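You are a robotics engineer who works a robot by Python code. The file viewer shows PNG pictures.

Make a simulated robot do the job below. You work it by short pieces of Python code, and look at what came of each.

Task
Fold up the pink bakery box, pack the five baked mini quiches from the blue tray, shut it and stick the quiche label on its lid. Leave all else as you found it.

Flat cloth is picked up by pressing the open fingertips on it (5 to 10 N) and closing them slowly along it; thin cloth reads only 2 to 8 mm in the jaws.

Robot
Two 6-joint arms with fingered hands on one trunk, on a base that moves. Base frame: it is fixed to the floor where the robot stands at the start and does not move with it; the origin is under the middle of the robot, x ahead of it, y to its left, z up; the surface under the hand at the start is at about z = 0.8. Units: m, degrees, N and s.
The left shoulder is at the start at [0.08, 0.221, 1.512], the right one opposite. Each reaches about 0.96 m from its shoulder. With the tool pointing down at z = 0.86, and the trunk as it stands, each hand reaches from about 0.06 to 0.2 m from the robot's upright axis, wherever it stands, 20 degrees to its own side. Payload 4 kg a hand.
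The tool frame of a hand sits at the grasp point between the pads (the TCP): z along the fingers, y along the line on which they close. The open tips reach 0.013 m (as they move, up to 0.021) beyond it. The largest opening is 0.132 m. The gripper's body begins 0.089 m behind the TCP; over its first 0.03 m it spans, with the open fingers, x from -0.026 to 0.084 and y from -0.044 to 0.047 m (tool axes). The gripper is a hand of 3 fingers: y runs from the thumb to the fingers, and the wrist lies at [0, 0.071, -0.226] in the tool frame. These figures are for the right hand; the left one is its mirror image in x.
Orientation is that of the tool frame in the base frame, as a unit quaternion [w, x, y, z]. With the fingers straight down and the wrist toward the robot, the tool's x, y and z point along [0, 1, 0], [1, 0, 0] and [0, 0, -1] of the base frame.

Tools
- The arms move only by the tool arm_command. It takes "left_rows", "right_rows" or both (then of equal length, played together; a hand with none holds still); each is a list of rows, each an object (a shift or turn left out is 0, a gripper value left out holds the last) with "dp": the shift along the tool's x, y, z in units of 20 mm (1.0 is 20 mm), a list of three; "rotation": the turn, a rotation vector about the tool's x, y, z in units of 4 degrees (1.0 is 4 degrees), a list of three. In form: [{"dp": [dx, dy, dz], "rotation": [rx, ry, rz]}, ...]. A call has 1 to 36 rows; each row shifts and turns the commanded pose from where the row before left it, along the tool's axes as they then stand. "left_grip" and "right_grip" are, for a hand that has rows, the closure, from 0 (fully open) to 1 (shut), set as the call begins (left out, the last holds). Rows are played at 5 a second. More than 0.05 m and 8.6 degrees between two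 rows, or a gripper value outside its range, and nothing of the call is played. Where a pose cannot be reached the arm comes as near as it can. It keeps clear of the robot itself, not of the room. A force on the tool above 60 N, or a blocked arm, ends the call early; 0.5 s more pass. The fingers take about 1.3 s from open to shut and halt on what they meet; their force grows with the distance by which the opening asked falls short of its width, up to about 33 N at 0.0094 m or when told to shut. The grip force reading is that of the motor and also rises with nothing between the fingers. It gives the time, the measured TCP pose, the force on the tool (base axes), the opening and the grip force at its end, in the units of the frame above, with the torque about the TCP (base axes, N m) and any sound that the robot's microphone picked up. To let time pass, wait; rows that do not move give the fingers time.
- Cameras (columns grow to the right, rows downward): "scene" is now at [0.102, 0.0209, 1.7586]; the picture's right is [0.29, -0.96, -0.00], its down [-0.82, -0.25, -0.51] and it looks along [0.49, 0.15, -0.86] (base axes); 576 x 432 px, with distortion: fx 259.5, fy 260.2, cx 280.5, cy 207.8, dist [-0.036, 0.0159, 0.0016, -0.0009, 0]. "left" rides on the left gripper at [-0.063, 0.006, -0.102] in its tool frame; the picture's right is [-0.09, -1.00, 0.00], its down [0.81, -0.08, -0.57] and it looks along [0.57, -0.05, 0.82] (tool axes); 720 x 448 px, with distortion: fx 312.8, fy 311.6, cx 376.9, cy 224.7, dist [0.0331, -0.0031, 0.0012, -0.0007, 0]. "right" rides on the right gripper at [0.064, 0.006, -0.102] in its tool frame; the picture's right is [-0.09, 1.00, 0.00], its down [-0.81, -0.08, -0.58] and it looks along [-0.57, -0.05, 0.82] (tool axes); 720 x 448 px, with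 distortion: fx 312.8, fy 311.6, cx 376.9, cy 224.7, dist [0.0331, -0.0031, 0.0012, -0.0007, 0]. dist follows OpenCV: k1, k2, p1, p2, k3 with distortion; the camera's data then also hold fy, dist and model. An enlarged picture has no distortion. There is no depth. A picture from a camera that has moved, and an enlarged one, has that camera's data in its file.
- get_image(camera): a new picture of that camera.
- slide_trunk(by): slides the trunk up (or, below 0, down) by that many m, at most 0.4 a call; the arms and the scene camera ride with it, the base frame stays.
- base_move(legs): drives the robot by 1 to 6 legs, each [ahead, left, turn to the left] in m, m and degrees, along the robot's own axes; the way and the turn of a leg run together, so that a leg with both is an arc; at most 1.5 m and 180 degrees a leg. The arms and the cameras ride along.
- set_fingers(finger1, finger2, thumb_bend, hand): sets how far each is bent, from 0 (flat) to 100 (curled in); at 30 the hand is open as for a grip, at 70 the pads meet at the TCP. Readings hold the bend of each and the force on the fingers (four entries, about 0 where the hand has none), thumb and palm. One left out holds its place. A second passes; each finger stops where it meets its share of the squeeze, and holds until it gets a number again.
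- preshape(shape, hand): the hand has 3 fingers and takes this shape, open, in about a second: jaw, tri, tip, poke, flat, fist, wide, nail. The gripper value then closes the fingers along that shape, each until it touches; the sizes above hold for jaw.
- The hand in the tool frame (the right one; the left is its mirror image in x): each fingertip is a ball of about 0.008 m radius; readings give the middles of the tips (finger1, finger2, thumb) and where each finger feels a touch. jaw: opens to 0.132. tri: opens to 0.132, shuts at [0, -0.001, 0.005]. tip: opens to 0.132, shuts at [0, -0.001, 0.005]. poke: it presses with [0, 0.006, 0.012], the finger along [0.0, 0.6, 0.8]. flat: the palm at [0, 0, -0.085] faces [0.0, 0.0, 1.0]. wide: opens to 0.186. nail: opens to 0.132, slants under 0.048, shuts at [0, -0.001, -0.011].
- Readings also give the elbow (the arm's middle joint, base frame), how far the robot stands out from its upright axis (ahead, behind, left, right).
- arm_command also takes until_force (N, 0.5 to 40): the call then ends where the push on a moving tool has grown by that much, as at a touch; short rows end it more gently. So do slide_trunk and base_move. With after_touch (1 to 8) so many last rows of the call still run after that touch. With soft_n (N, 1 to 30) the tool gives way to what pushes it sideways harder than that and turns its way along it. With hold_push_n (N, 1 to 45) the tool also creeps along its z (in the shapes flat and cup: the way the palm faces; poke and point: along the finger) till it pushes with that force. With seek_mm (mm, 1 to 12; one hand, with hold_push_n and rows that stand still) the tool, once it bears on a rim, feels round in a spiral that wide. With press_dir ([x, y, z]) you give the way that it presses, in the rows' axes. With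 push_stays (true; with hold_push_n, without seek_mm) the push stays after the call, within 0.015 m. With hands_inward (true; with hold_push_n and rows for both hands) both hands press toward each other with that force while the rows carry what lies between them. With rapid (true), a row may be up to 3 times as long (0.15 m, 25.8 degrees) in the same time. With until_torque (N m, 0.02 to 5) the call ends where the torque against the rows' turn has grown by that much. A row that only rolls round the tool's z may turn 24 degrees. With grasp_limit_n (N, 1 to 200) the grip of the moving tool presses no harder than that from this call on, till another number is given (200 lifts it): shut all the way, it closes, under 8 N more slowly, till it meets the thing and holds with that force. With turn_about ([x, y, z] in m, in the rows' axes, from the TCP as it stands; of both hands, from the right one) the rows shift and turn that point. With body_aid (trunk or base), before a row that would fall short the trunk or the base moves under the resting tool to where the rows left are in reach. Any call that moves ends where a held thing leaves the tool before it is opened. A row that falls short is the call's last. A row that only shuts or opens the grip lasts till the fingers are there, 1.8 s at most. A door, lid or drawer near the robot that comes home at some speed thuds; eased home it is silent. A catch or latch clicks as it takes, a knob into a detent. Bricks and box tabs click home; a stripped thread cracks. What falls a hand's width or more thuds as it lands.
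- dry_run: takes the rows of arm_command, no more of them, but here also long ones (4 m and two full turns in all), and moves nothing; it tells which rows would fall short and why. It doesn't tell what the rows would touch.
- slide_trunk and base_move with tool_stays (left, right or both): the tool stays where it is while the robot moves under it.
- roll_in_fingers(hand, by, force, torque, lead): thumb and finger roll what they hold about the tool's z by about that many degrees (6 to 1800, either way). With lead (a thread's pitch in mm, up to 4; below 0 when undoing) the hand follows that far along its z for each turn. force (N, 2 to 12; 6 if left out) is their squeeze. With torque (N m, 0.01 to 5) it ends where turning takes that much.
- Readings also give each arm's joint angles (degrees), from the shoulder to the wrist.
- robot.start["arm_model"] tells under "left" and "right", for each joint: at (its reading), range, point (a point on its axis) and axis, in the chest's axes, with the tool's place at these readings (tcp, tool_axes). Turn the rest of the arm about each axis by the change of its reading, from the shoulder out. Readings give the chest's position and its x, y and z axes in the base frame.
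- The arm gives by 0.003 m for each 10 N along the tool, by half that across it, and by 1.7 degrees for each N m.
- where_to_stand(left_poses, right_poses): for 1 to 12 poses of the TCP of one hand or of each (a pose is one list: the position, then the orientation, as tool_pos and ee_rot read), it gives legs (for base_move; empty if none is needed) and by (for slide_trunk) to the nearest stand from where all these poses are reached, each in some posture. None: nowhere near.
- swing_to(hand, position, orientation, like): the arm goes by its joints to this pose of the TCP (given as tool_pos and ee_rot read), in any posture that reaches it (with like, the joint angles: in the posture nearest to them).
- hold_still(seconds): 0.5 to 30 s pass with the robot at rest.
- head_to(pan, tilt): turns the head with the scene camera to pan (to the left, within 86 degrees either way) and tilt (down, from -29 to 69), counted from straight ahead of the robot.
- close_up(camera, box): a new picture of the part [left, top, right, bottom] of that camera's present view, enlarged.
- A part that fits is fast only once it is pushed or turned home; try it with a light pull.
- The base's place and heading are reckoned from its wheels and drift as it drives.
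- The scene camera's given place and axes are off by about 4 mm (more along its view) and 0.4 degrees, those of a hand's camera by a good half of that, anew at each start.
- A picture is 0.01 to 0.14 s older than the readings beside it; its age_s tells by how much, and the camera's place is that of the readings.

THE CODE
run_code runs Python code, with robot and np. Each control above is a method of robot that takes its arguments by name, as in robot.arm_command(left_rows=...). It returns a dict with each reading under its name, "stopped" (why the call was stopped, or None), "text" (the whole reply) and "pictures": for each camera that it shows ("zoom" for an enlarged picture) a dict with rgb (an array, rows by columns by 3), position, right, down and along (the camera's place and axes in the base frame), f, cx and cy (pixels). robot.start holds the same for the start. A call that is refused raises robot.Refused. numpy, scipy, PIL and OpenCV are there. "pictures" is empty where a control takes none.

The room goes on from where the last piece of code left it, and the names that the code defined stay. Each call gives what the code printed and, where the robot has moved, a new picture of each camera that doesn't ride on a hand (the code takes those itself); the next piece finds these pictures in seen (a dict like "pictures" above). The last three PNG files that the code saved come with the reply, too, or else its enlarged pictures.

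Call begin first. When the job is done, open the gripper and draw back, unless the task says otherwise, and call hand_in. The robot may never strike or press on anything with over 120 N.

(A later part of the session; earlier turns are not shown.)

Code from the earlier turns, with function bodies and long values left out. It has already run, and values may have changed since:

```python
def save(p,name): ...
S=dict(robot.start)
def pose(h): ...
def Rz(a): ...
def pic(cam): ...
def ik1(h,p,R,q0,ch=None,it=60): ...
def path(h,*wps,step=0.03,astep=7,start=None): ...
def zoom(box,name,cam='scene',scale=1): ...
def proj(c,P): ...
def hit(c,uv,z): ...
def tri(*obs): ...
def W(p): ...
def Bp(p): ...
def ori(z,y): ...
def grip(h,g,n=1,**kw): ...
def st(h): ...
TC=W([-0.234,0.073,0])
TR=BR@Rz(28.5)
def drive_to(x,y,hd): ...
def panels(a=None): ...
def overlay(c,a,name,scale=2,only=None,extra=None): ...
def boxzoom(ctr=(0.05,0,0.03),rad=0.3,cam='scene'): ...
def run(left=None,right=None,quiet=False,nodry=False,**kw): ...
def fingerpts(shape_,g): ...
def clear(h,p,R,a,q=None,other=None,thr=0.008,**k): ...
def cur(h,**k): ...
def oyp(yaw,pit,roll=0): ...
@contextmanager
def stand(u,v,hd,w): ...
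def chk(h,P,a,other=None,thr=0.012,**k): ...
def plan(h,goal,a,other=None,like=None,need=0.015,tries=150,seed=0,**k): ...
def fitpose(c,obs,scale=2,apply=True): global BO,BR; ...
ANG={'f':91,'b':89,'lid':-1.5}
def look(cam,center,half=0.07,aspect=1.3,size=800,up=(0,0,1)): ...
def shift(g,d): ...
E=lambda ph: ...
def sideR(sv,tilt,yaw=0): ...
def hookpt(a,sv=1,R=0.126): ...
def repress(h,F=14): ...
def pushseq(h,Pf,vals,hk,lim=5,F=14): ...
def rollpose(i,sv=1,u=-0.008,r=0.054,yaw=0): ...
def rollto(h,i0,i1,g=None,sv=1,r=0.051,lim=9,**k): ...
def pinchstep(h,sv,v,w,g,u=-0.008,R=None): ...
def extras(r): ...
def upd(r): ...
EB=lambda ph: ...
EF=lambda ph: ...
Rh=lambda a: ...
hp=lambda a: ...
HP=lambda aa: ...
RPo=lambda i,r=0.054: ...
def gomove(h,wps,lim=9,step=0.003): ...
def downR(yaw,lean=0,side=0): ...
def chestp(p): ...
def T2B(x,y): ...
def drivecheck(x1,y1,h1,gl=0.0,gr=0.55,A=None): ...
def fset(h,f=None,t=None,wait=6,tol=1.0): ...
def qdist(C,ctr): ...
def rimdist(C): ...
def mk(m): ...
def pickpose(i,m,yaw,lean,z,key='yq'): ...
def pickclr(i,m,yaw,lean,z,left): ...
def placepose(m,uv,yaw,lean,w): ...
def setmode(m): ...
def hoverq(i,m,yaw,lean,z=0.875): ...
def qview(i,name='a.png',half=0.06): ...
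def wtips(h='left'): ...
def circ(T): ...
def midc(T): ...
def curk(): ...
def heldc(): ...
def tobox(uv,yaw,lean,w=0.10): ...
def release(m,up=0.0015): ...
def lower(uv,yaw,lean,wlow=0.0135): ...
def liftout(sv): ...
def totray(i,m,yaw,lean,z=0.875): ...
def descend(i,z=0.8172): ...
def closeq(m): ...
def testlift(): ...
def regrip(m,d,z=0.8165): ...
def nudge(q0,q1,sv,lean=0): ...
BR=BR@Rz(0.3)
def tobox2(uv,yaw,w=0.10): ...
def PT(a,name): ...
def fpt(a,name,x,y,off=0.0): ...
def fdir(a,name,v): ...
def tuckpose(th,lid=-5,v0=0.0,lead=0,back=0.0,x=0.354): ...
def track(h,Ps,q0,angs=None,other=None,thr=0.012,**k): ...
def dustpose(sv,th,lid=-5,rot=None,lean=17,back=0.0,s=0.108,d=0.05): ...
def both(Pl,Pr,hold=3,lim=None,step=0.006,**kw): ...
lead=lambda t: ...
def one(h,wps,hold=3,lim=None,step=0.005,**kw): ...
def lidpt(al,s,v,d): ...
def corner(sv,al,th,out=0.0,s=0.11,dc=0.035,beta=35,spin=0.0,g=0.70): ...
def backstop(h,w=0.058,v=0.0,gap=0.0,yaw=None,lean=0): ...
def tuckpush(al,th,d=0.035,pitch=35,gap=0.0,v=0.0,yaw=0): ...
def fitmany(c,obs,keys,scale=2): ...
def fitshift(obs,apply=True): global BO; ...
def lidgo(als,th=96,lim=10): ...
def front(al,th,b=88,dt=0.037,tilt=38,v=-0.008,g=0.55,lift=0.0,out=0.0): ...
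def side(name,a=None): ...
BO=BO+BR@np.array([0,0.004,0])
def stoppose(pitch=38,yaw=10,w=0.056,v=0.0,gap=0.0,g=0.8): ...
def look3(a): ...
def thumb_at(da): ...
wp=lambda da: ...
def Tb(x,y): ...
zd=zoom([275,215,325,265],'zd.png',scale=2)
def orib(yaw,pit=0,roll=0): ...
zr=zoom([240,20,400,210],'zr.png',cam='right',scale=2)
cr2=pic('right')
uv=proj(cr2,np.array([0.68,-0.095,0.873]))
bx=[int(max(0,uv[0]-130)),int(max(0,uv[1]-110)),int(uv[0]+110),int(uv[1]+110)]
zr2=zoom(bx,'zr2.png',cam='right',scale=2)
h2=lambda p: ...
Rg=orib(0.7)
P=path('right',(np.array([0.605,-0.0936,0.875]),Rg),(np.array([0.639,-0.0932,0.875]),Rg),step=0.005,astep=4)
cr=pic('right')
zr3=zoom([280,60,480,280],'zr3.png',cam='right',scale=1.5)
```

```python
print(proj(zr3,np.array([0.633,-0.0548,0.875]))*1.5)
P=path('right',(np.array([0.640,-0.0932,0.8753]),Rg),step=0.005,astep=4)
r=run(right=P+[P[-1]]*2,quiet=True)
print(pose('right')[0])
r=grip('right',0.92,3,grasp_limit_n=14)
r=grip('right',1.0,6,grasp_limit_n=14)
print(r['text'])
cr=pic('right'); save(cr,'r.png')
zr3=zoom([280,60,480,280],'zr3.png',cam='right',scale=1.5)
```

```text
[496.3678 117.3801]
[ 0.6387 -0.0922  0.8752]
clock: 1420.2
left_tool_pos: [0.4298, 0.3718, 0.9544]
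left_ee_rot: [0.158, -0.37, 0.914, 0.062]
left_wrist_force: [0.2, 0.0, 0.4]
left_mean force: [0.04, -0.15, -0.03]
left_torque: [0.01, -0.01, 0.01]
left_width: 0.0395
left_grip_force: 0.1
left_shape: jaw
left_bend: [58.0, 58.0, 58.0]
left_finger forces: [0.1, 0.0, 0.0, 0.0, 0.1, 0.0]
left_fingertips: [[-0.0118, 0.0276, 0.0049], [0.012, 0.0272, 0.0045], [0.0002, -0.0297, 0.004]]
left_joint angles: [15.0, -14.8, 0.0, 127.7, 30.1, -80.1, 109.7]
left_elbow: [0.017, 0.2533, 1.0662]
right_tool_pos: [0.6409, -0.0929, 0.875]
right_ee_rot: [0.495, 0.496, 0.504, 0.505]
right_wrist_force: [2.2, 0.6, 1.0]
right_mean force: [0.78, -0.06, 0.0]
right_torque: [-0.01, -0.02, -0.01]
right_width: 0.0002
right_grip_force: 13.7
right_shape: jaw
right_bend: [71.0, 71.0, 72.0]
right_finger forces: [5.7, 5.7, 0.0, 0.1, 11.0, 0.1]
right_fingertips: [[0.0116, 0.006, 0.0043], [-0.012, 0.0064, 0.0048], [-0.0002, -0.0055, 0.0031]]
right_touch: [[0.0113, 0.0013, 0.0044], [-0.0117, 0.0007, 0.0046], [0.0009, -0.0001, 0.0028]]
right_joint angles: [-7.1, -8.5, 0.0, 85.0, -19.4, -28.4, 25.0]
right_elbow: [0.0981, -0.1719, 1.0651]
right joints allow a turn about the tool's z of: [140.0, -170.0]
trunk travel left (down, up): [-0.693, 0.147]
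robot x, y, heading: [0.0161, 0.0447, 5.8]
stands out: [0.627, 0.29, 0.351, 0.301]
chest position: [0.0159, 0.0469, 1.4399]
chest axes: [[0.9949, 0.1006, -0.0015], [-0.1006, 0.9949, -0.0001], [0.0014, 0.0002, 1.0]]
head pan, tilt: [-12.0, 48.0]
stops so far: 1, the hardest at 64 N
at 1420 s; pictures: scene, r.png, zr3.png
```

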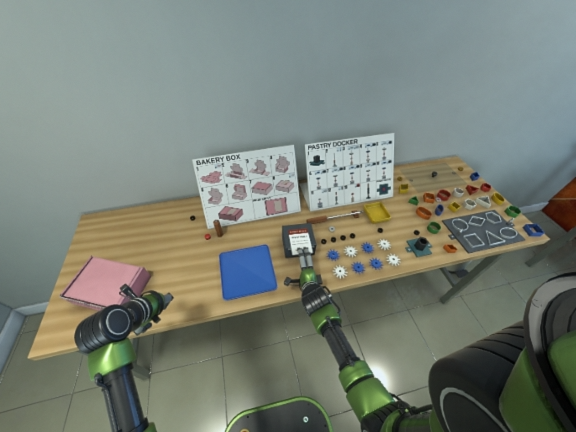

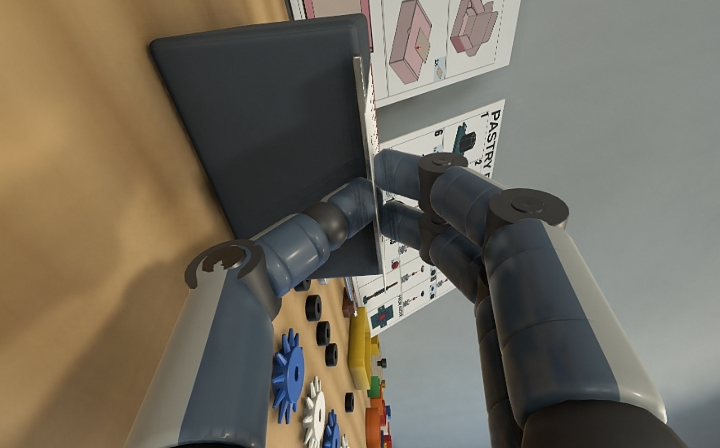

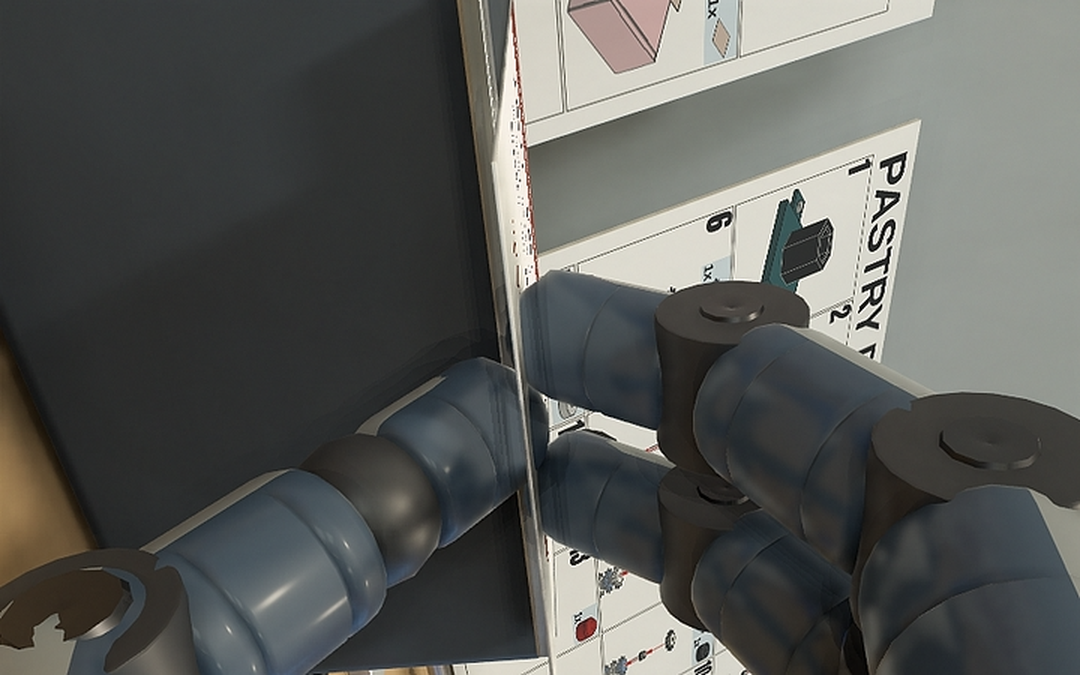

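```python
p,R=pose('right')
P=path('right',(p+np.array([-0.014,0,0.003]),Rg),step=0.002,astep=4)
r=run(right=P+[P[-1]]*3,until_force=6)
print(S['right_finger forces'],S['right_fingertips'],S['right_touch'] if 'right_touch' in S else None,S['right_mean force'])
cr=pic('right'); save(cr,'r.png')
zd2=zoom([275,215,335,275],'zd.png',scale=1.5)
```

```text
t=1422.6 stopped=None
  right: p=[ 0.6271 -0.0934  0.8792] q=[0.497 0.5   0.502 0.501] F=[-0.8, 0.1, 0.4] T=[0.02, 0.01, 0.02] w=0.0002 g=14.0 J=[-8.0, -10.6, 0.0, 87.4, -20.9, -29.3, 27.2]
[5.7, 5.5, 0.0, 0.0, 11.1, 0.0] [[0.0116, 0.006, 0.0043], [-0.012, 0.0064, 0.0048], [-0.0002, -0.0055, 0.0031]] [[0.0108, 0.001, 0.0036], [-0.0119, 0.001, 0.0045], [0.0004, 0.0005, 0.0034]] [0.04, -0.18, 0.3]
at 1423 s; pictures: scene, r.png, zd.png
```

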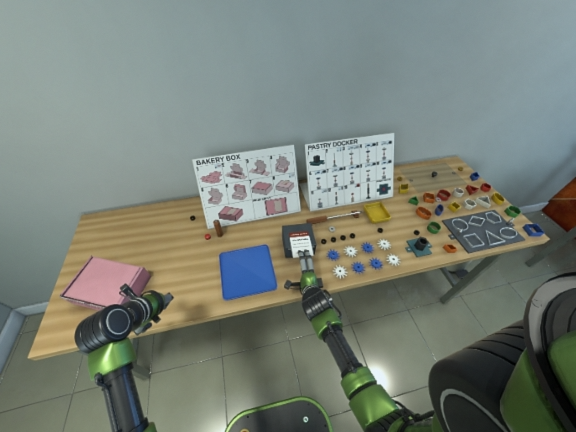

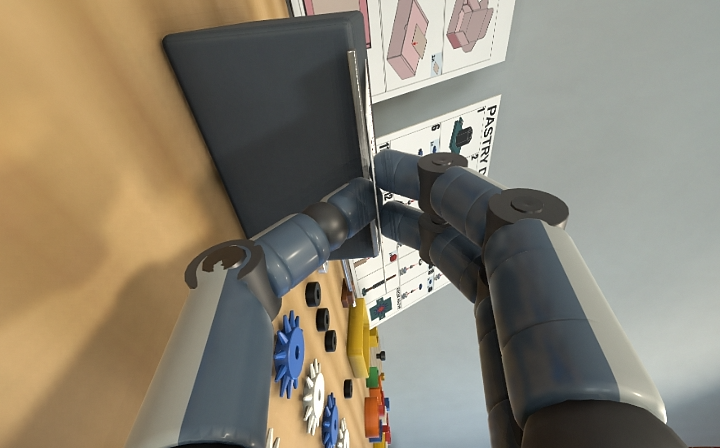

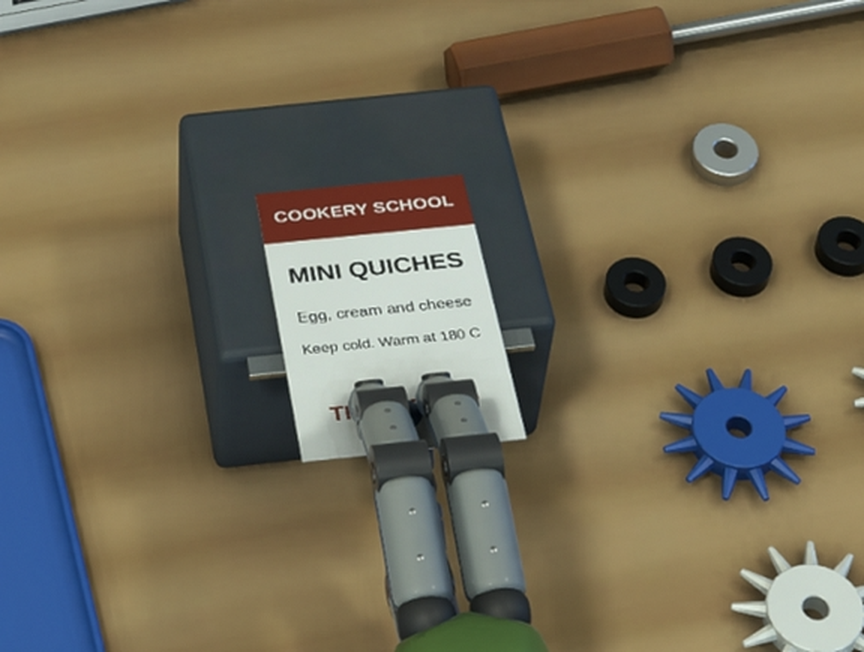

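```python
p,R=pose('right')
P=path('right',(p+np.array([-0.015,0,0.02]),Rg),(p+np.array([-0.04,0,0.07]),Rg),step=0.005,astep=4)
r=run(right=P+[P[-1]]*3)
print(S['right_finger forces'],S['right_fingertips'],S['right_touch'] if 'right_touch' in S else None,S['right_mean force'])
cr=pic('right'); save(cr,'r.png')
zd2=zoom([275,215,335,275],'zd.png',scale=1.5)
```

```text
t=1426.7 stopped=None
  right: p=[ 0.5857 -0.0953  0.9494] q=[0.497 0.495 0.503 0.505] F=[0.6, -0.1, -0.5] T=[-0.01, 0.04, -0.02] w=0.0002 g=14.7 J=[-9.6, -19.2, 0.0, 106.4, -17.6, -39.1, 23.2]
[5.7, 5.6, 0.0, 0.0, 11.3, 0.1] [[0.0116, 0.006, 0.0043], [-0.012, 0.0064, 0.0048], [-0.0002, -0.0055, 0.0031]] [[0.0104, 0.0007, 0.0037], [-0.012, 0.0019, 0.0043], [-0.0001, -0.0005, 0.0025]] [0.04, 0.04, -0.02]
at 1427 s; pictures: scene, r.png, zd.png
```

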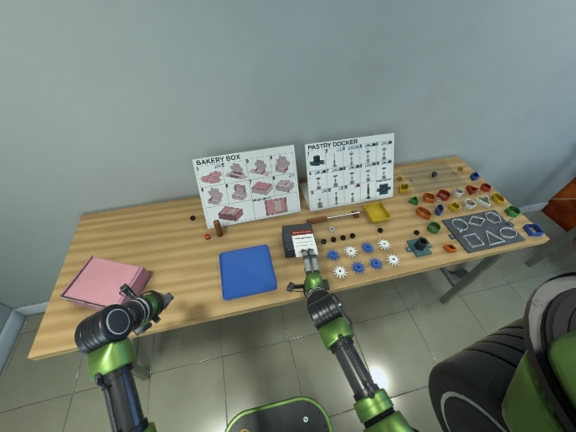

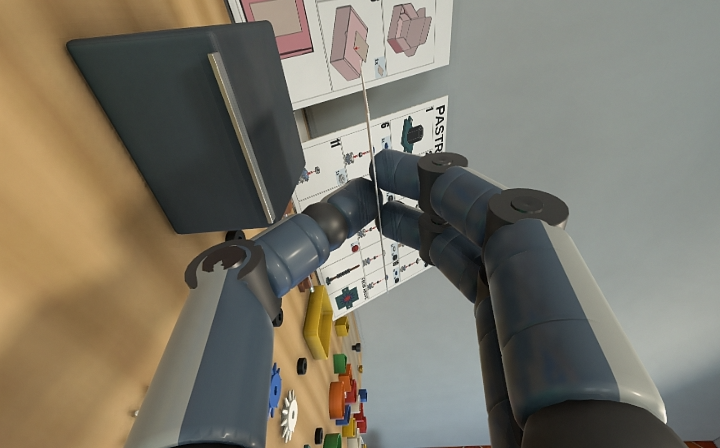

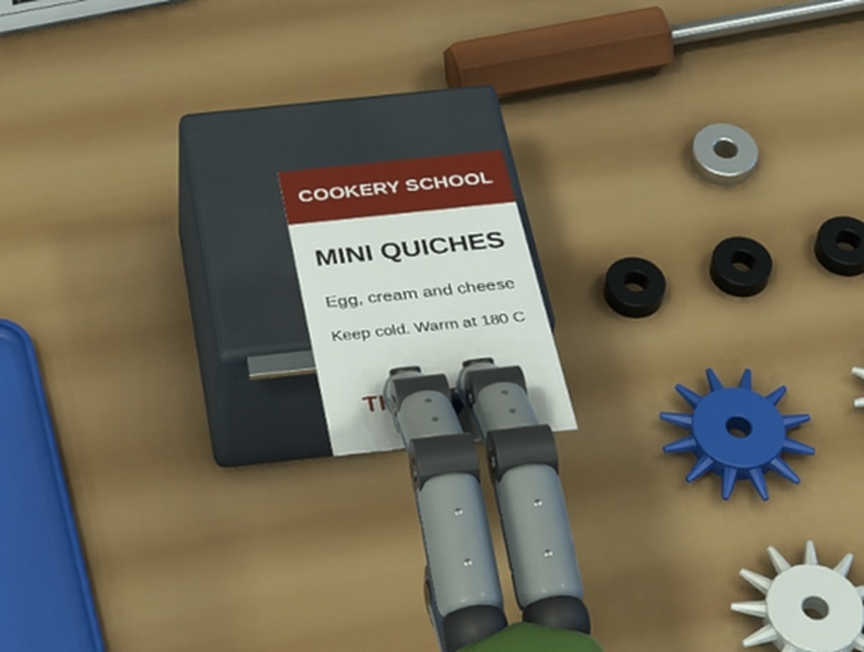

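```python
print(BO,np.degrees(np.arctan2(BR[1,0],BR[0,0])))
Rdl=ori([0,0,-1],[0,1,0])
for (u,v,w) in [(-0.52,0,0.64),(-0.56,0.03,0.64),(-0.58,0.05,0.64),(-0.56,0.03,0.70),(-0.6,0.0,0.66)]:
    with stand(u,v,0,w):
        qr,e=ik1('right',W([-0.047,-0.02,0.115]),oyp(0,18),np.array([-8,-15,0,100,-20,-40,25.]))
        qr2,e2=ik1('right',W([-0.12,-0.02,0.16]),oyp(0,18),np.array([-8,-15,0,100,-20,-40,25.]))
        ql,e3=ik1('left',W([0.06,-0.02,0.09]),Rdl,np.array([-17,24,0,81,38,-91,113.]))
        ql2,e4=ik1('left',W([-0.04,-0.02,0.12]),Rdl,np.array([-17,24,0,81,38,-91,113.]))
        print((u,v,w),np.round(qr),round(e,4),np.round(qr2),round(e2,4),'\n   L',np.round(ql),round(e3,4),np.round(ql2),round(e4,4), W([u,v,0])[:2], (TR.T@(W([u,v,0])-TC))[:2])
```

```text
[0.5991 0.6049 0.8   ] -18.703557200326795
(-0.52, 0, 0.64) [-45. -14.   0. 108. -23. -71.  48.] 0.0 [-57. -22.   0. 121. -26. -82.  57.] 0.0 
   L [-19.  24.   0.  72.  38. -83. 109.] 0.0 [-23.  10.   0.  98.  36. -90. 119.] 0.0 [0.1065 0.7716] [-0.2977  0.0022]
(-0.56, 0.03, 0.64) [-35. -13.   0. 106. -19. -68.  38.] 0.0 [-45. -21.   0. 121. -23. -77.  46.] 0.0 
   L [-20.  33.   0.  57.  38. -78. 106.] 0.0 [-24.  17.   0.  88.  36. -87. 118.] 0.0 [0.0782 0.8129] [-0.3217  0.046 ]
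(-0.58, 0.05, 0.64) [-30. -12.   0. 106. -17. -67.  33.] 0.0 [-38. -21.   0. 121. -20. -75.  39.] 0.0 
   L [-21.  39.   0.  47.  39. -74. 104.] 0.0 [-25.  21.   0.  81.  36. -85. 118.] 0.0 [0.0657 0.8382] [-0.3317  0.0725]
(-0.56, 0.03, 0.7) [-35. -11.   0.  95. -21. -59.  42.] 0.0 [-45. -21.   0. 111. -24. -68.  50.] 0.0 
   L [-20.  36.   0.  42.  41. -68.  98.] 0.0 [-24.  17.   0.  79.  37. -79. 112.] 0.0 [0.0782 0.8129] [-0.3217  0.046 ]
(-0.6, 0.0, 0.66) [-35.  -5.   0.  96. -20. -65.  39.] 0.0 [-44. -14.   0. 111. -22. -75.  45.] 0.0 
   L [-16.  41.   0.  40.  40. -73.  97.] 0.0 [-19.  21.   0.  79.  38. -86. 111.] 0.0 [0.0307 0.7973] [-0.3706  0.0352]
at 1427 s; pictures: none, as the robot has not moved
```

```python
pl,Rl=pose('left'); pr,Rr=pose('right')
Pl=path('left',(pl+np.array([0,0,0.05]),Rl),step=0.015)
Pr=path('right',(np.array([0.56,-0.11,1.04]),Rr),step=0.015)
r=run(left=Pl+[Pl[-1]],right=Pr+[Pr[-1]])
tgt=W([-0.54,0.02,0]); hd=np.degrees(np.arctan2(BR[1,0],BR[0,0])); print(tgt,hd)
print(drivecheck(-0.01,0.74,5.8,gl=0.7,gr=1.0))
r=drive_to(-0.01,0.74,5.8)
print(S['right_finger forces'],S['right_width'])
```

```text
t=1428.6 stopped=None
  left: p=[0.4294 0.3737 1.0029] q=[ 0.158 -0.37   0.914  0.062] F=[0.1, 0.7, -0.2] T=[-0.03, 0.02, -0.05] w=0.0395 g=0.1 J=[15.3, -11.7, 0.0, 133.9, 29.8, -88.3, 114.2]
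  right: p=[ 0.5586 -0.1092  1.0409] q=[0.496 0.495 0.504 0.505] F=[0.0, 0.0, -0.4] T=[-0.02, 0.0, -0.03] w=0.0002 g=14.2 J=[-7.9, -24.4, 0.0, 125.3, -12.3, -52.1, 15.8]
[0.094 0.797 0.8  ] -18.703557200326795
[[0.187 0.187 0.187 0.187 0.187 0.153 0.134 0.126 0.135 0.147 0.161 0.178 0.201 0.225 0.263 0.308]
 [0.117 0.117 0.117 0.117 0.117 0.114 0.121 0.154 0.163 0.163 0.168 0.192 0.166 0.132 0.117 0.117]]
0.114
[[0.04429805693087123, 0.6943781262051313, 0]] None [-0.0051, 0.7435, 5.1]
[5.7, 5.9, 0.0, 0.0, 11.7, 0.1] 0.0002
at 1433 s; pictures: scene
```

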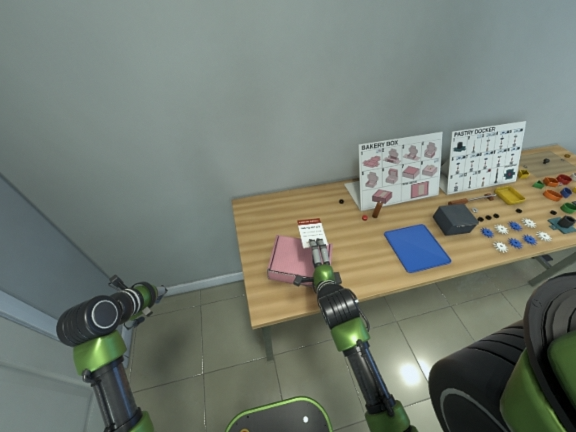

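```python
print(drivecheck(0.092,0.797,hd,gl=0.7,gr=1.0))
r=drive_to(0.092,0.797,hd)
upd(robot.head_to(pan=0,tilt=58))
zb=boxzoom((0,-0.03,0.06),0.2)
overlay(zb,ANG,'o.png',scale=2)
print(S['right_finger forces'],S['right_width'],Bp(S['chest position']))
```

```text
[[0.307 0.259 0.22  0.165 0.165 0.166 0.168 0.17  0.173 0.176 0.18  0.185 0.189 0.194 0.2   0.206]
 [0.118 0.12  0.148 0.2   0.2   0.193 0.186 0.179 0.173 0.167 0.161 0.156 0.151 0.147 0.143 0.139]]
0.118
[[0, 0, -23.803557200326793], [0.07481624383580167, 0.08181191635881578, 0]] None [0.0896, 0.796, -18.2]
[5.8, 5.8, 0.0, 0.1, 11.7, 0.0] 0.0002 [-0.5408  0.0211  0.6408]
at 1437 s; pictures: scene, o.png
```

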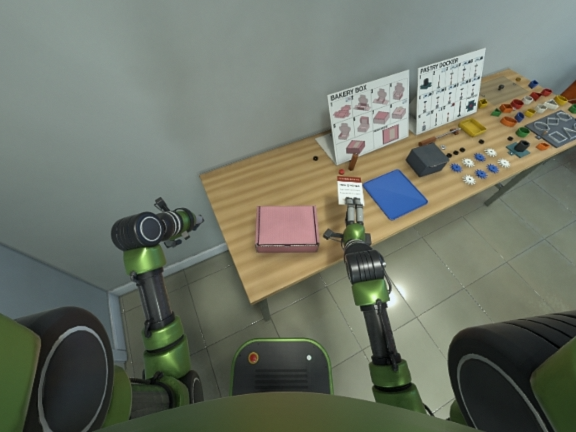

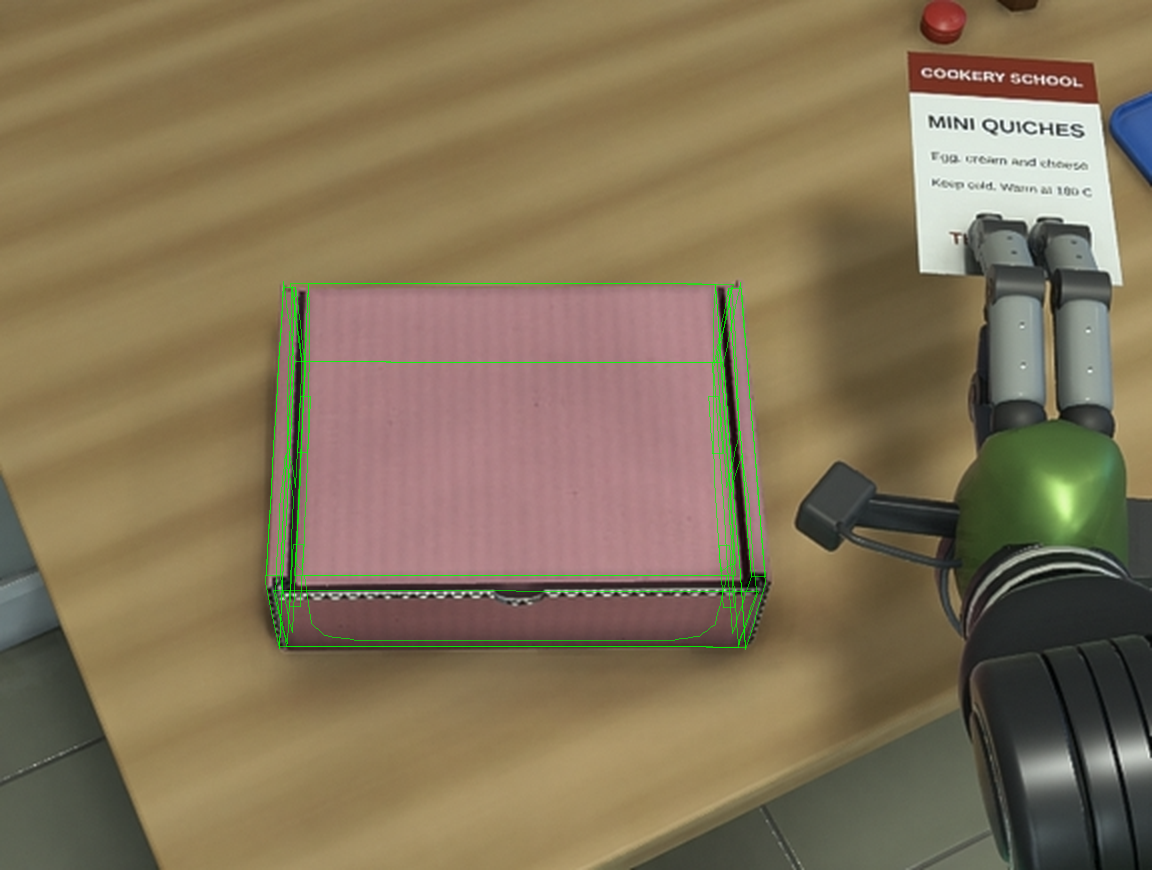

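```python
Rdl=ori([0,0,-1],[0,1,0])
grip('left',0.95,1,grasp_limit_n=25)
Pl=plan('left',(W([0.10,0.0,0.20]),Rdl),ANG,like=[-17,24,0,81,38,-91,113],g=0.95)
r=run(left=Pl+[Pl[-1]]*2)
cl=pic('left'); overlay(cl,ANG,'l.png',scale=2,only=['lid'])
st('left')
```

```text
plan left try 0 rows 11 q1 [-17.  36.  70.  38. -93. 113.] end clearance 0.112
t=1442.8 stopped=None
  left: p=[0.6934 0.5708 1.0009] q=[0.001 0.163 0.987 0.   ] F=[0.3, 1.1, -0.6] T=[0.01, 0.03, -0.01] w=0.007 g=0.0 J=[-17.2, 35.9, 0.0, 72.1, 38.0, -93.2, 114.1]
left B [ 0.1003 -0.002   0.2009] z [ 0.002   0.0003 -1.    ] y [0.0009 1.     0.0003] F [-0.0686  1.1381 -0.6   ] w 0.007 J [-17.2, 35.9, 0.0, 72.1, 38.0, -93.2, 114.1] ff [0.1, 0.0, 0.0, 0.0, 0.1, 0.1]
at 1443 s; pictures: scene, l.png
```

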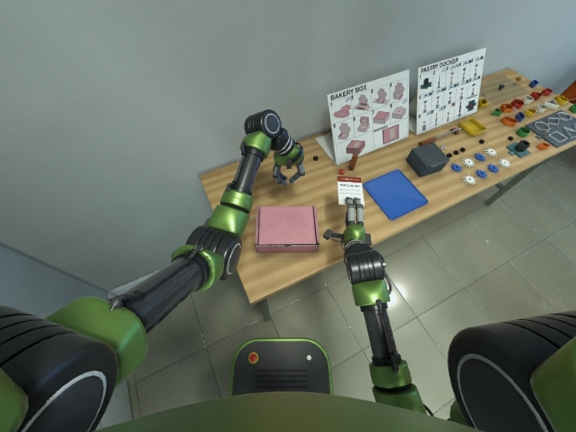

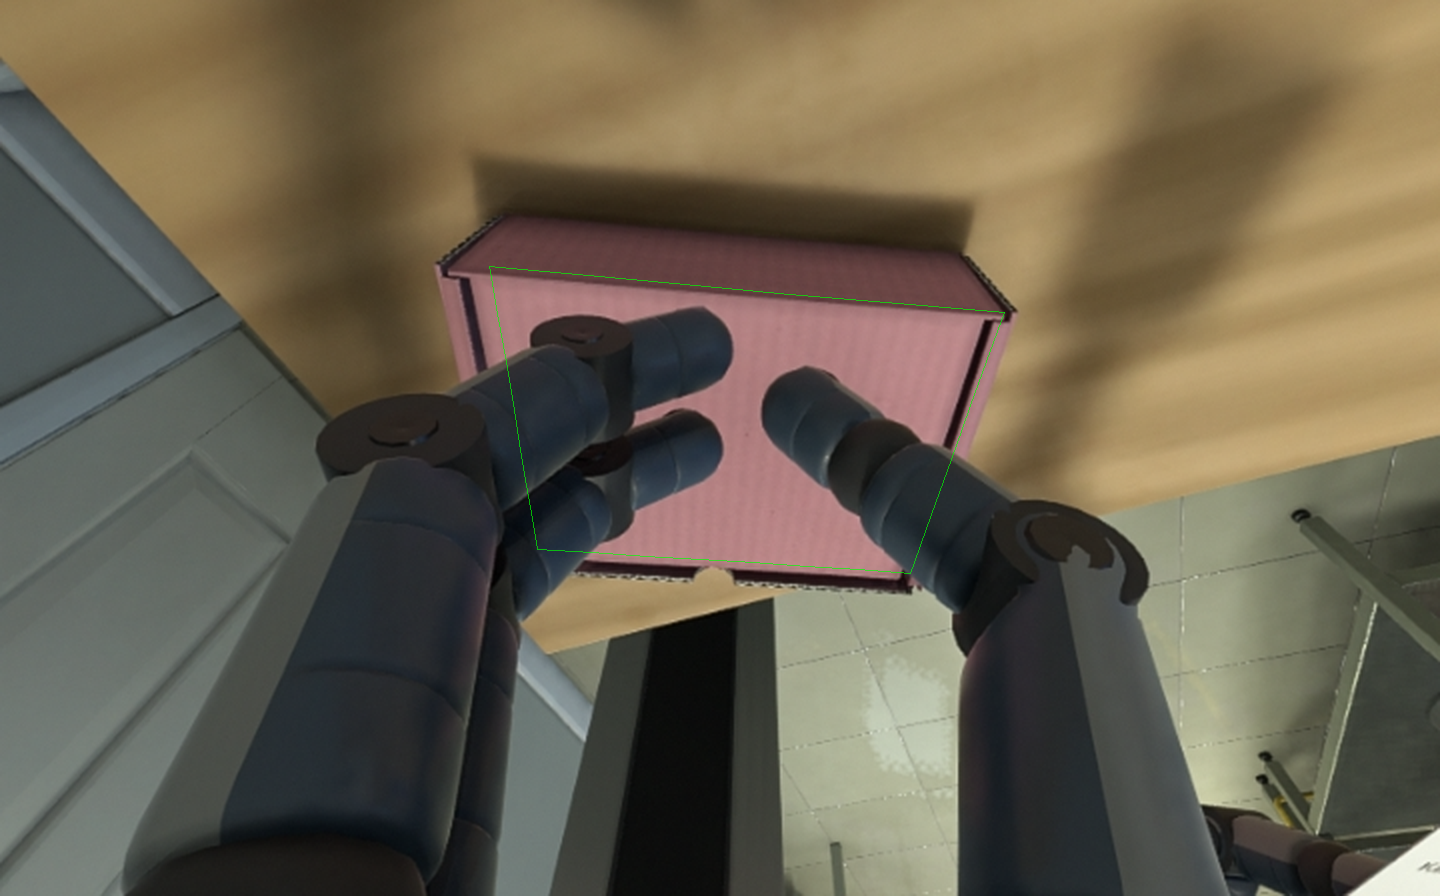

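```python
BO0,BR0=BO.copy(),BR.copy()
fitpose(cl,[((437,264),(0.078,0.110,0.075)),((1017,311),(0.078,-0.110,0.075)),((500,215),(0.078,0.110,0.0)),((965,252),(0.078,-0.110,0.0)),((714,586),(-0.081,0,0.075))],apply=False)
fitpose(zb,[((283,283),(0.078,0.110,0.075)),((740,282),(0.078,-0.110,0.075)),((268,583),(-0.077,0.110,0.075)),((771,581),(-0.077,-0.110,0.075)),((283,649),(-0.078,0.109,0)),((748,649),(-0.078,-0.109,0))],apply=False)
Pr=path('right',(W([-0.07,-0.10,0.21]),oyp(0,8)),(W([-0.05,-0.016,0.15]),oyp(0,17)),step=0.012,astep=3)
print(chk('right',Pr,ANG,other=cur('left',g=0.95),g=1.0))
```

```text
shift [-0.0019  0.0065  0.6483] resid [-3.7  2.9  2.1  2.2  1.1 -2.   0.5 -0.1  0.8 -3.3]
shift [-0.0001 -0.0008  0.3853] resid [-1.   0.1  3.2 -0.8 -1.3 -0.4 -0.2 -0.7 -0.9  1.8  0.3 -0.4]
([], array([-39.8686, -14.386 ,   0.    , 113.3228, -21.4077, -73.7612,  41.4551]))
at 1443 s; pictures: none, as the robot has not moved
```

```python
BO=BO0+BR0@np.array([-0.001,0.004,0]); BR=BR0@Rz(0.5)
Pr=path('right',(W([-0.07,-0.10,0.21]),oyp(0,8)),(W([-0.05,-0.02,0.14]),oyp(0,17)),step=0.012,astep=3)
Pl=path('left',(W([0.12,0.02,0.20]),ori([0,0,-1],[0,1,0])),step=0.01)
r=run(right=Pr+[Pr[-1]]*3,left=Pl)
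grip('left',0.45,6)
st('right')
cl=pic('left'); overlay(cl,ANG,'l.png',scale=2,only=['lid'])
zb=boxzoom((0,-0.02,0.08),0.13); overlay(zb,ANG,'o.png',scale=2,only=['lid'])
cr=pic('right'); overlay(cr,ANG,'r.png',scale=2,only=['lid'])
```

```text
t=1448.1 stopped=None
  left: p=[0.7195 0.5916 1.001 ] q=[0.    0.159 0.987 0.   ] F=[0.1, 0.7, -0.3] T=[0.01, 0.0, 0.02] w=0.007 g=0.0 J=[-14.1, 37.3, 0.0, 69.6, 38.6, -93.9, 111.6]
  right: p=[0.5449 0.607  0.9411] q=[0.481 0.651 0.472 0.349] F=[-0.2, 0.1, -0.4] T=[-0.03, 0.02, 0.01] w=0.0002 g=14.1 J=[-40.6, -15.5, 0.0, 113.0, -21.6, -72.3, 42.1]
right B [-0.051  -0.0189  0.141 ] z [ 0.956   0.0018 -0.2935] y [0.2935 0.0002 0.956 ] F [ 0.0937 -0.285  -0.8   ] w 0.0002 J [-40.6, -15.4, 0.0, 112.9, -21.5, -72.3, 42.1] ff [6.4, 6.0, 0.0, 0.0, 12.4, 0.0]
at 1450 s; pictures: scene, l.png, o.png, r.png
```

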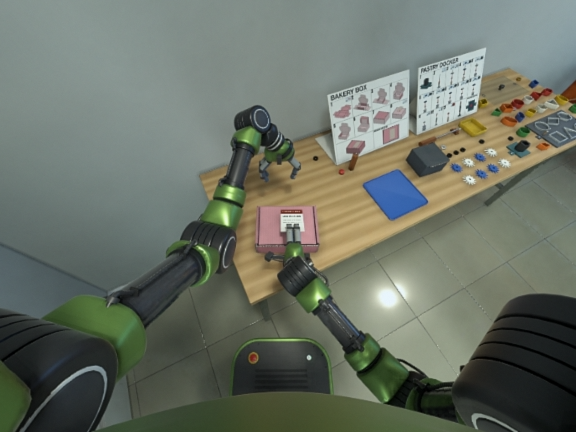

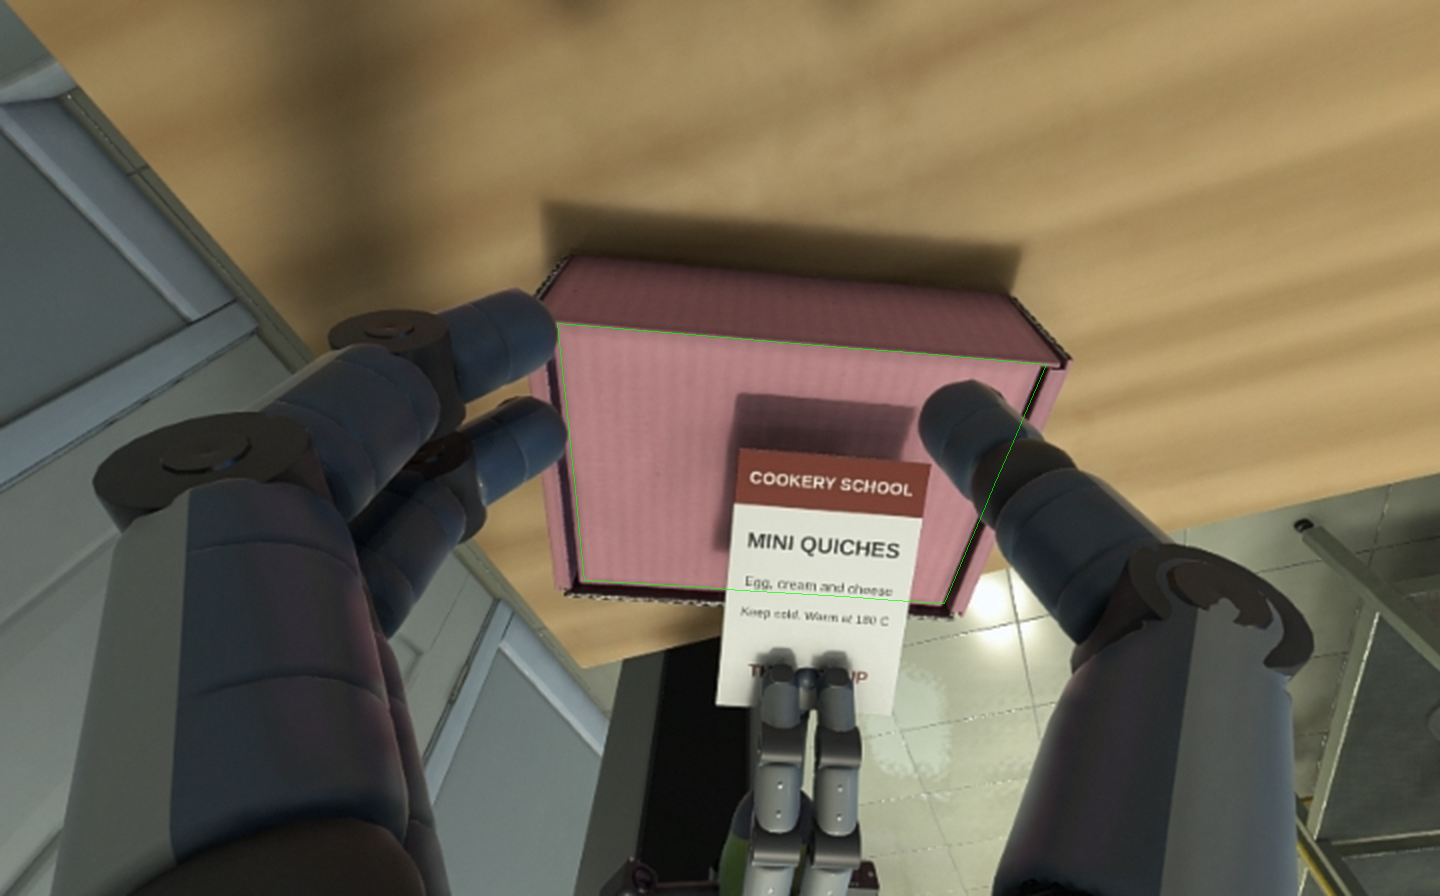

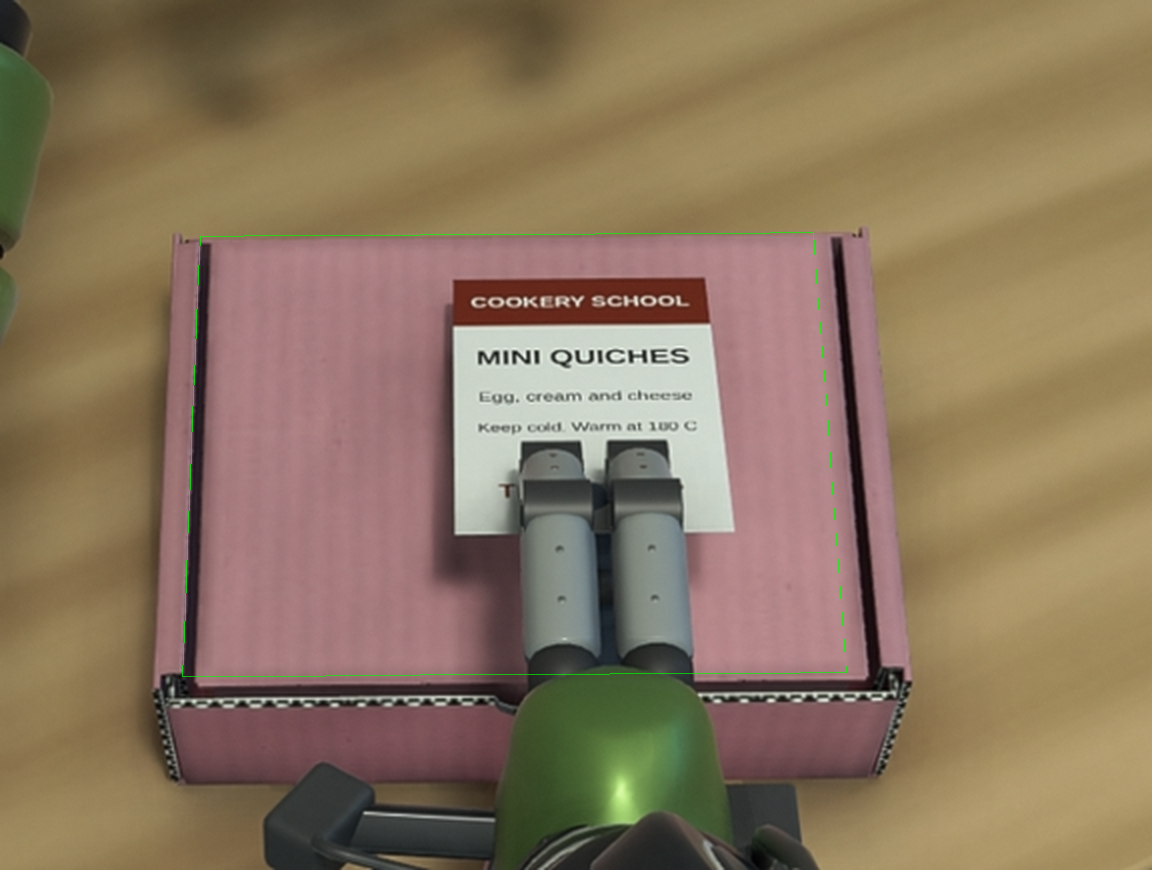

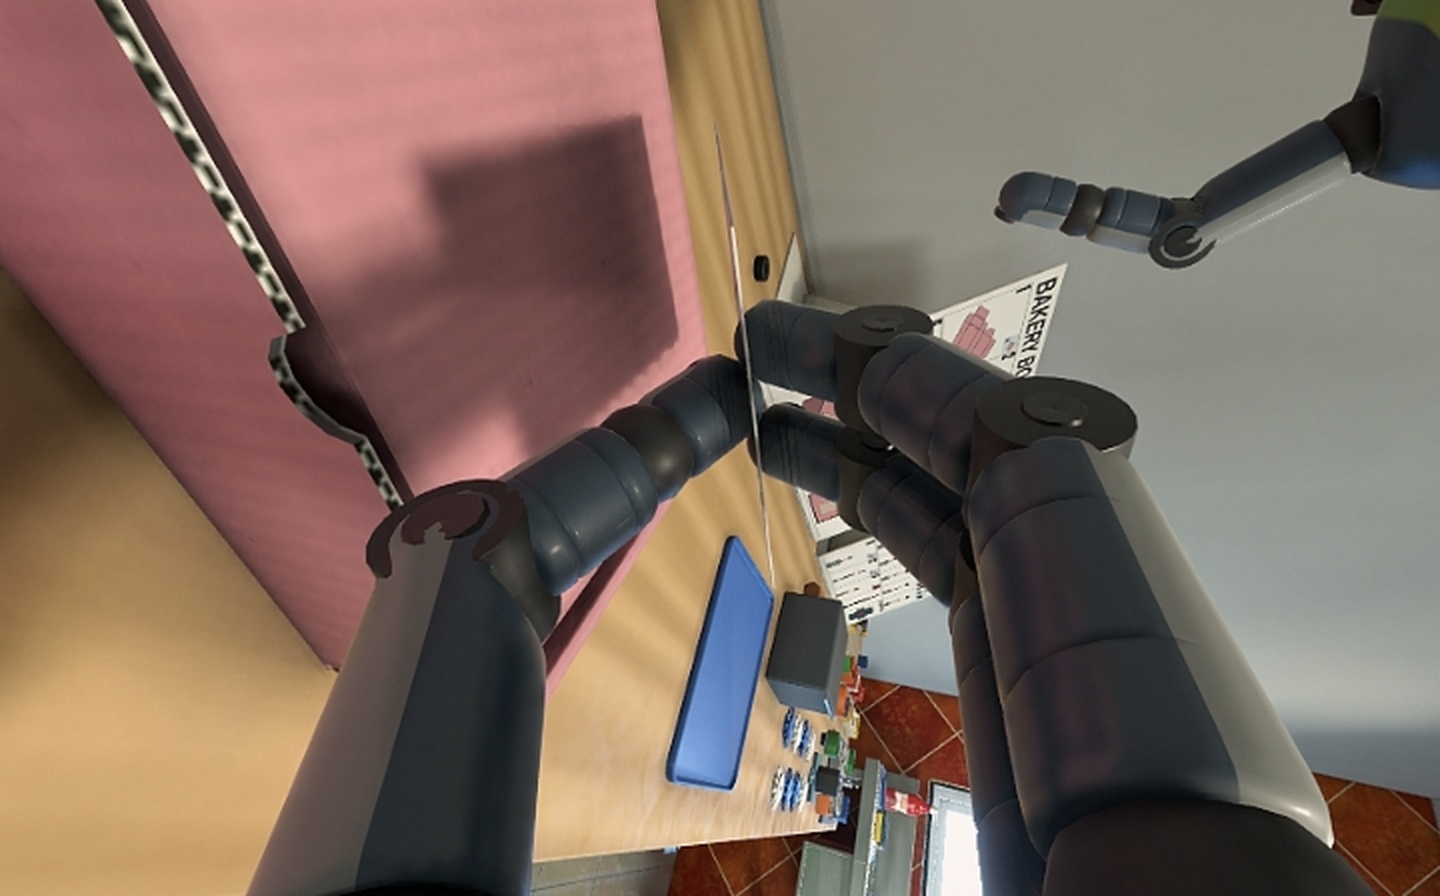

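```python
hh=lambda p:(p[0]/2-0.5,p[1]/2-0.5)
out={}
for n,a,b in [('L fl',(739,448),(453,280)),('L fr',(931,463),(705,278)),('L nl',(716,705),(455,535)),('L nr',(891,714),(734,531)),('lid br',(1041,369),(832,238)),('lid fl',(579,582),(196,684)),('lid fr',(938,603),(868,681))]:
    P,e=tri((cl,hh(a)),(zb,hh(b))); out[n]=Bp(P); print(n,Bp(P),e)
print('lid bl scene',Bp(hit(zb,hh((211,243)),0.876)),'br',Bp(hit(zb,hh((832,238)),0.876)))
d=(out['L fl']+out['L fr']-out['L nl']-out['L nr'])/2; print(d,np.linalg.norm(d),np.degrees(np.arctan2(d[1],d[0])),np.degrees(np.arcsin(d[2]/np.linalg.norm(d))))
P,e=tri((cl,hh((739,448))),(cr,hh((716,122)))); print(Bp(P),e)
P,e=tri((cl,hh((716,705))),(cr,hh((733,228)))); print(Bp(P),e)
```

```text
L fl [0.0435 0.0204 0.1021] [0.0032, 0.0032]
L fr [ 0.0429 -0.0561  0.1015] [0.0032, 0.0032]
L nl [-0.0635  0.0209  0.1434] [0.0035, 0.0035]
L nr [-0.0636 -0.0555  0.1432] [0.0033, 0.0033]
lid br [ 0.0743 -0.1001  0.0732] [0.0032, 0.0032]
lid fl [-0.0734  0.0965  0.0695] [0.0035, 0.0035]
lid fr [-0.075  -0.0992  0.0672] [0.0042, 0.0042]
lid bl scene [0.0738 0.0934 0.076 ] br [ 0.0743 -0.1026  0.076 ]
[ 0.1067 -0.0005 -0.0415] 0.11450018817649481 -0.2752152943191445 -21.245730236252843
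[0.0446 0.0219 0.1042] [0.0018, 0.0018]
[-0.0617  0.0226  0.1453] [0.002, 0.002]
at 1450 s; pictures: none, as the robot has not moved
```

```python
pr,Rr=pose('right')
far_t=Rr.T@(W([0.0432,-0.0178,0.1018])-pr); print('far edge in tool',far_t)
pans=[p for n,(T,p) in panels(ANG).items() if not n.startswith('slot')]
print(fingerpts('jaw',1.0))
for pit in (17,19,21,23):
    R=oyp(0.2,pit); p=W([0.056,-0.0214,0.0733])-R@far_t
    q,e=ik1('right',p,R,np.array(S['right_joint angles'],float))
    print(pit,Bp(p),np.round(q),clear('right',p,R,ANG,q,None,0.03,g=1.0))
    p2=p+BR@np.array([-0.03,0,0]); print('     back',clear('right',p2,R,ANG,q,None,0.03,g=0.97))
```

```text
far edge in tool [ 0.0009 -0.0098  0.1016]
([(0.03, -0.091), (np.float64(0.038), np.float64(-0.04)), (np.float64(0.021), np.float64(-0.008)), (np.float64(0.006), np.float64(0.004))], [(-0.03, -0.091), (np.float64(-0.039), np.float64(-0.04)), (np.float64(-0.019), np.float64(-0.015)), (np.float64(-0.005), np.float64(0.003))])
17 [-0.0383 -0.0226  0.1124] [-38. -14.   0. 106. -21. -67.  41.] thb1/f:3 thb1/tuck:11 thb1/lid:11 thb0/f:14 thb2/lid:19 thb2/tuck:23 thb2/f:24 thb0/tuck:25 thb0/lid:25 tipthb/lid:27
     back thb1/f:13 thb2/f:14 thb2/tuck:22 thb2/lid:22 thb1/tuck:24 thb1/lid:24 tipthb/f:24 tipthb/lid:26 tipthb/tuck:26
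19 [-0.0369 -0.0226  0.1157] [-37. -13.   0. 107. -19. -70.  39.] thb1/f:7 thb1/tuck:15 thb1/lid:15 thb0/f:18 thb2/lid:23 thb2/tuck:27 thb2/f:28 thb0/tuck:28 thb0/lid:28 tipthb/lid:30
     back thb1/f:16 thb2/f:18 thb2/tuck:25 thb2/lid:25 thb1/tuck:26 thb1/lid:26 tipthb/f:27 tipthb/lid:29 tipthb/tuck:30
21 [-0.0353 -0.0226  0.1189] [-36. -12.   0. 108. -17. -73.  37.] thb1/f:12 thb1/tuck:19 thb1/lid:19 thb0/f:22 thb2/lid:27
     back thb1/f:20 thb2/f:21 thb2/tuck:29 thb2/lid:29 thb1/tuck:29 thb1/lid:29
23 [-0.0337 -0.0226  0.122 ] [-35. -11.   0. 109. -16. -76.  36.] thb1/f:16 thb1/tuck:24 thb1/lid:24 thb0/f:26
     back thb1/f:23 thb2/f:25
at 1450 s; pictures: none, as the robot has not moved
```

```python
Rp=oyp(0.2,19); pT=W([0.056,-0.0214,0.0733])-Rp@far_t
P=path('right',(pT+np.array([0,0,0.02]),Rp),(pT+np.array([0,0,0.004]),Rp),step=0.003,astep=1.5)
r=run(right=P+[P[-1]]*3,until_force=4,quiet=True); print(r['stopped'])
st('right'); print(Bp(pT))
zl=look('left',(0.01,-0.02,0.08),half=0.09) if False else None
cl=pic('left'); uv=proj(cl,W([0.02,-0.02,0.08]))
zl=zoom([int(uv[0]-150),int(uv[1]-95),int(uv[0]+150),int(uv[1]+95)],'l.png',cam='left',scale=2)
zb=boxzoom((0,-0.02,0.08),0.13); overlay(zb,ANG,'o.png',scale=2,only=['none'])
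cr=pic('right'); overlay(cr,ANG,'r.png',scale=2,only=['none'])
```

```text
None
right B [-0.0364 -0.0221  0.1205] z [ 0.946   0.0024 -0.3241] y [ 0.3241 -0.0017  0.946 ] F [ 0.4737 -0.16   -0.5   ] w 0.0002 J [-37.3, -13.5, 0.0, 108.8, -19.2, -70.3, 39.4] ff [6.1, 5.6, 0.1, 0.0, 11.7, 0.0]
[-0.0369 -0.0226  0.1157]
at 1453 s; pictures: scene, l.png, o.png, r.png
```

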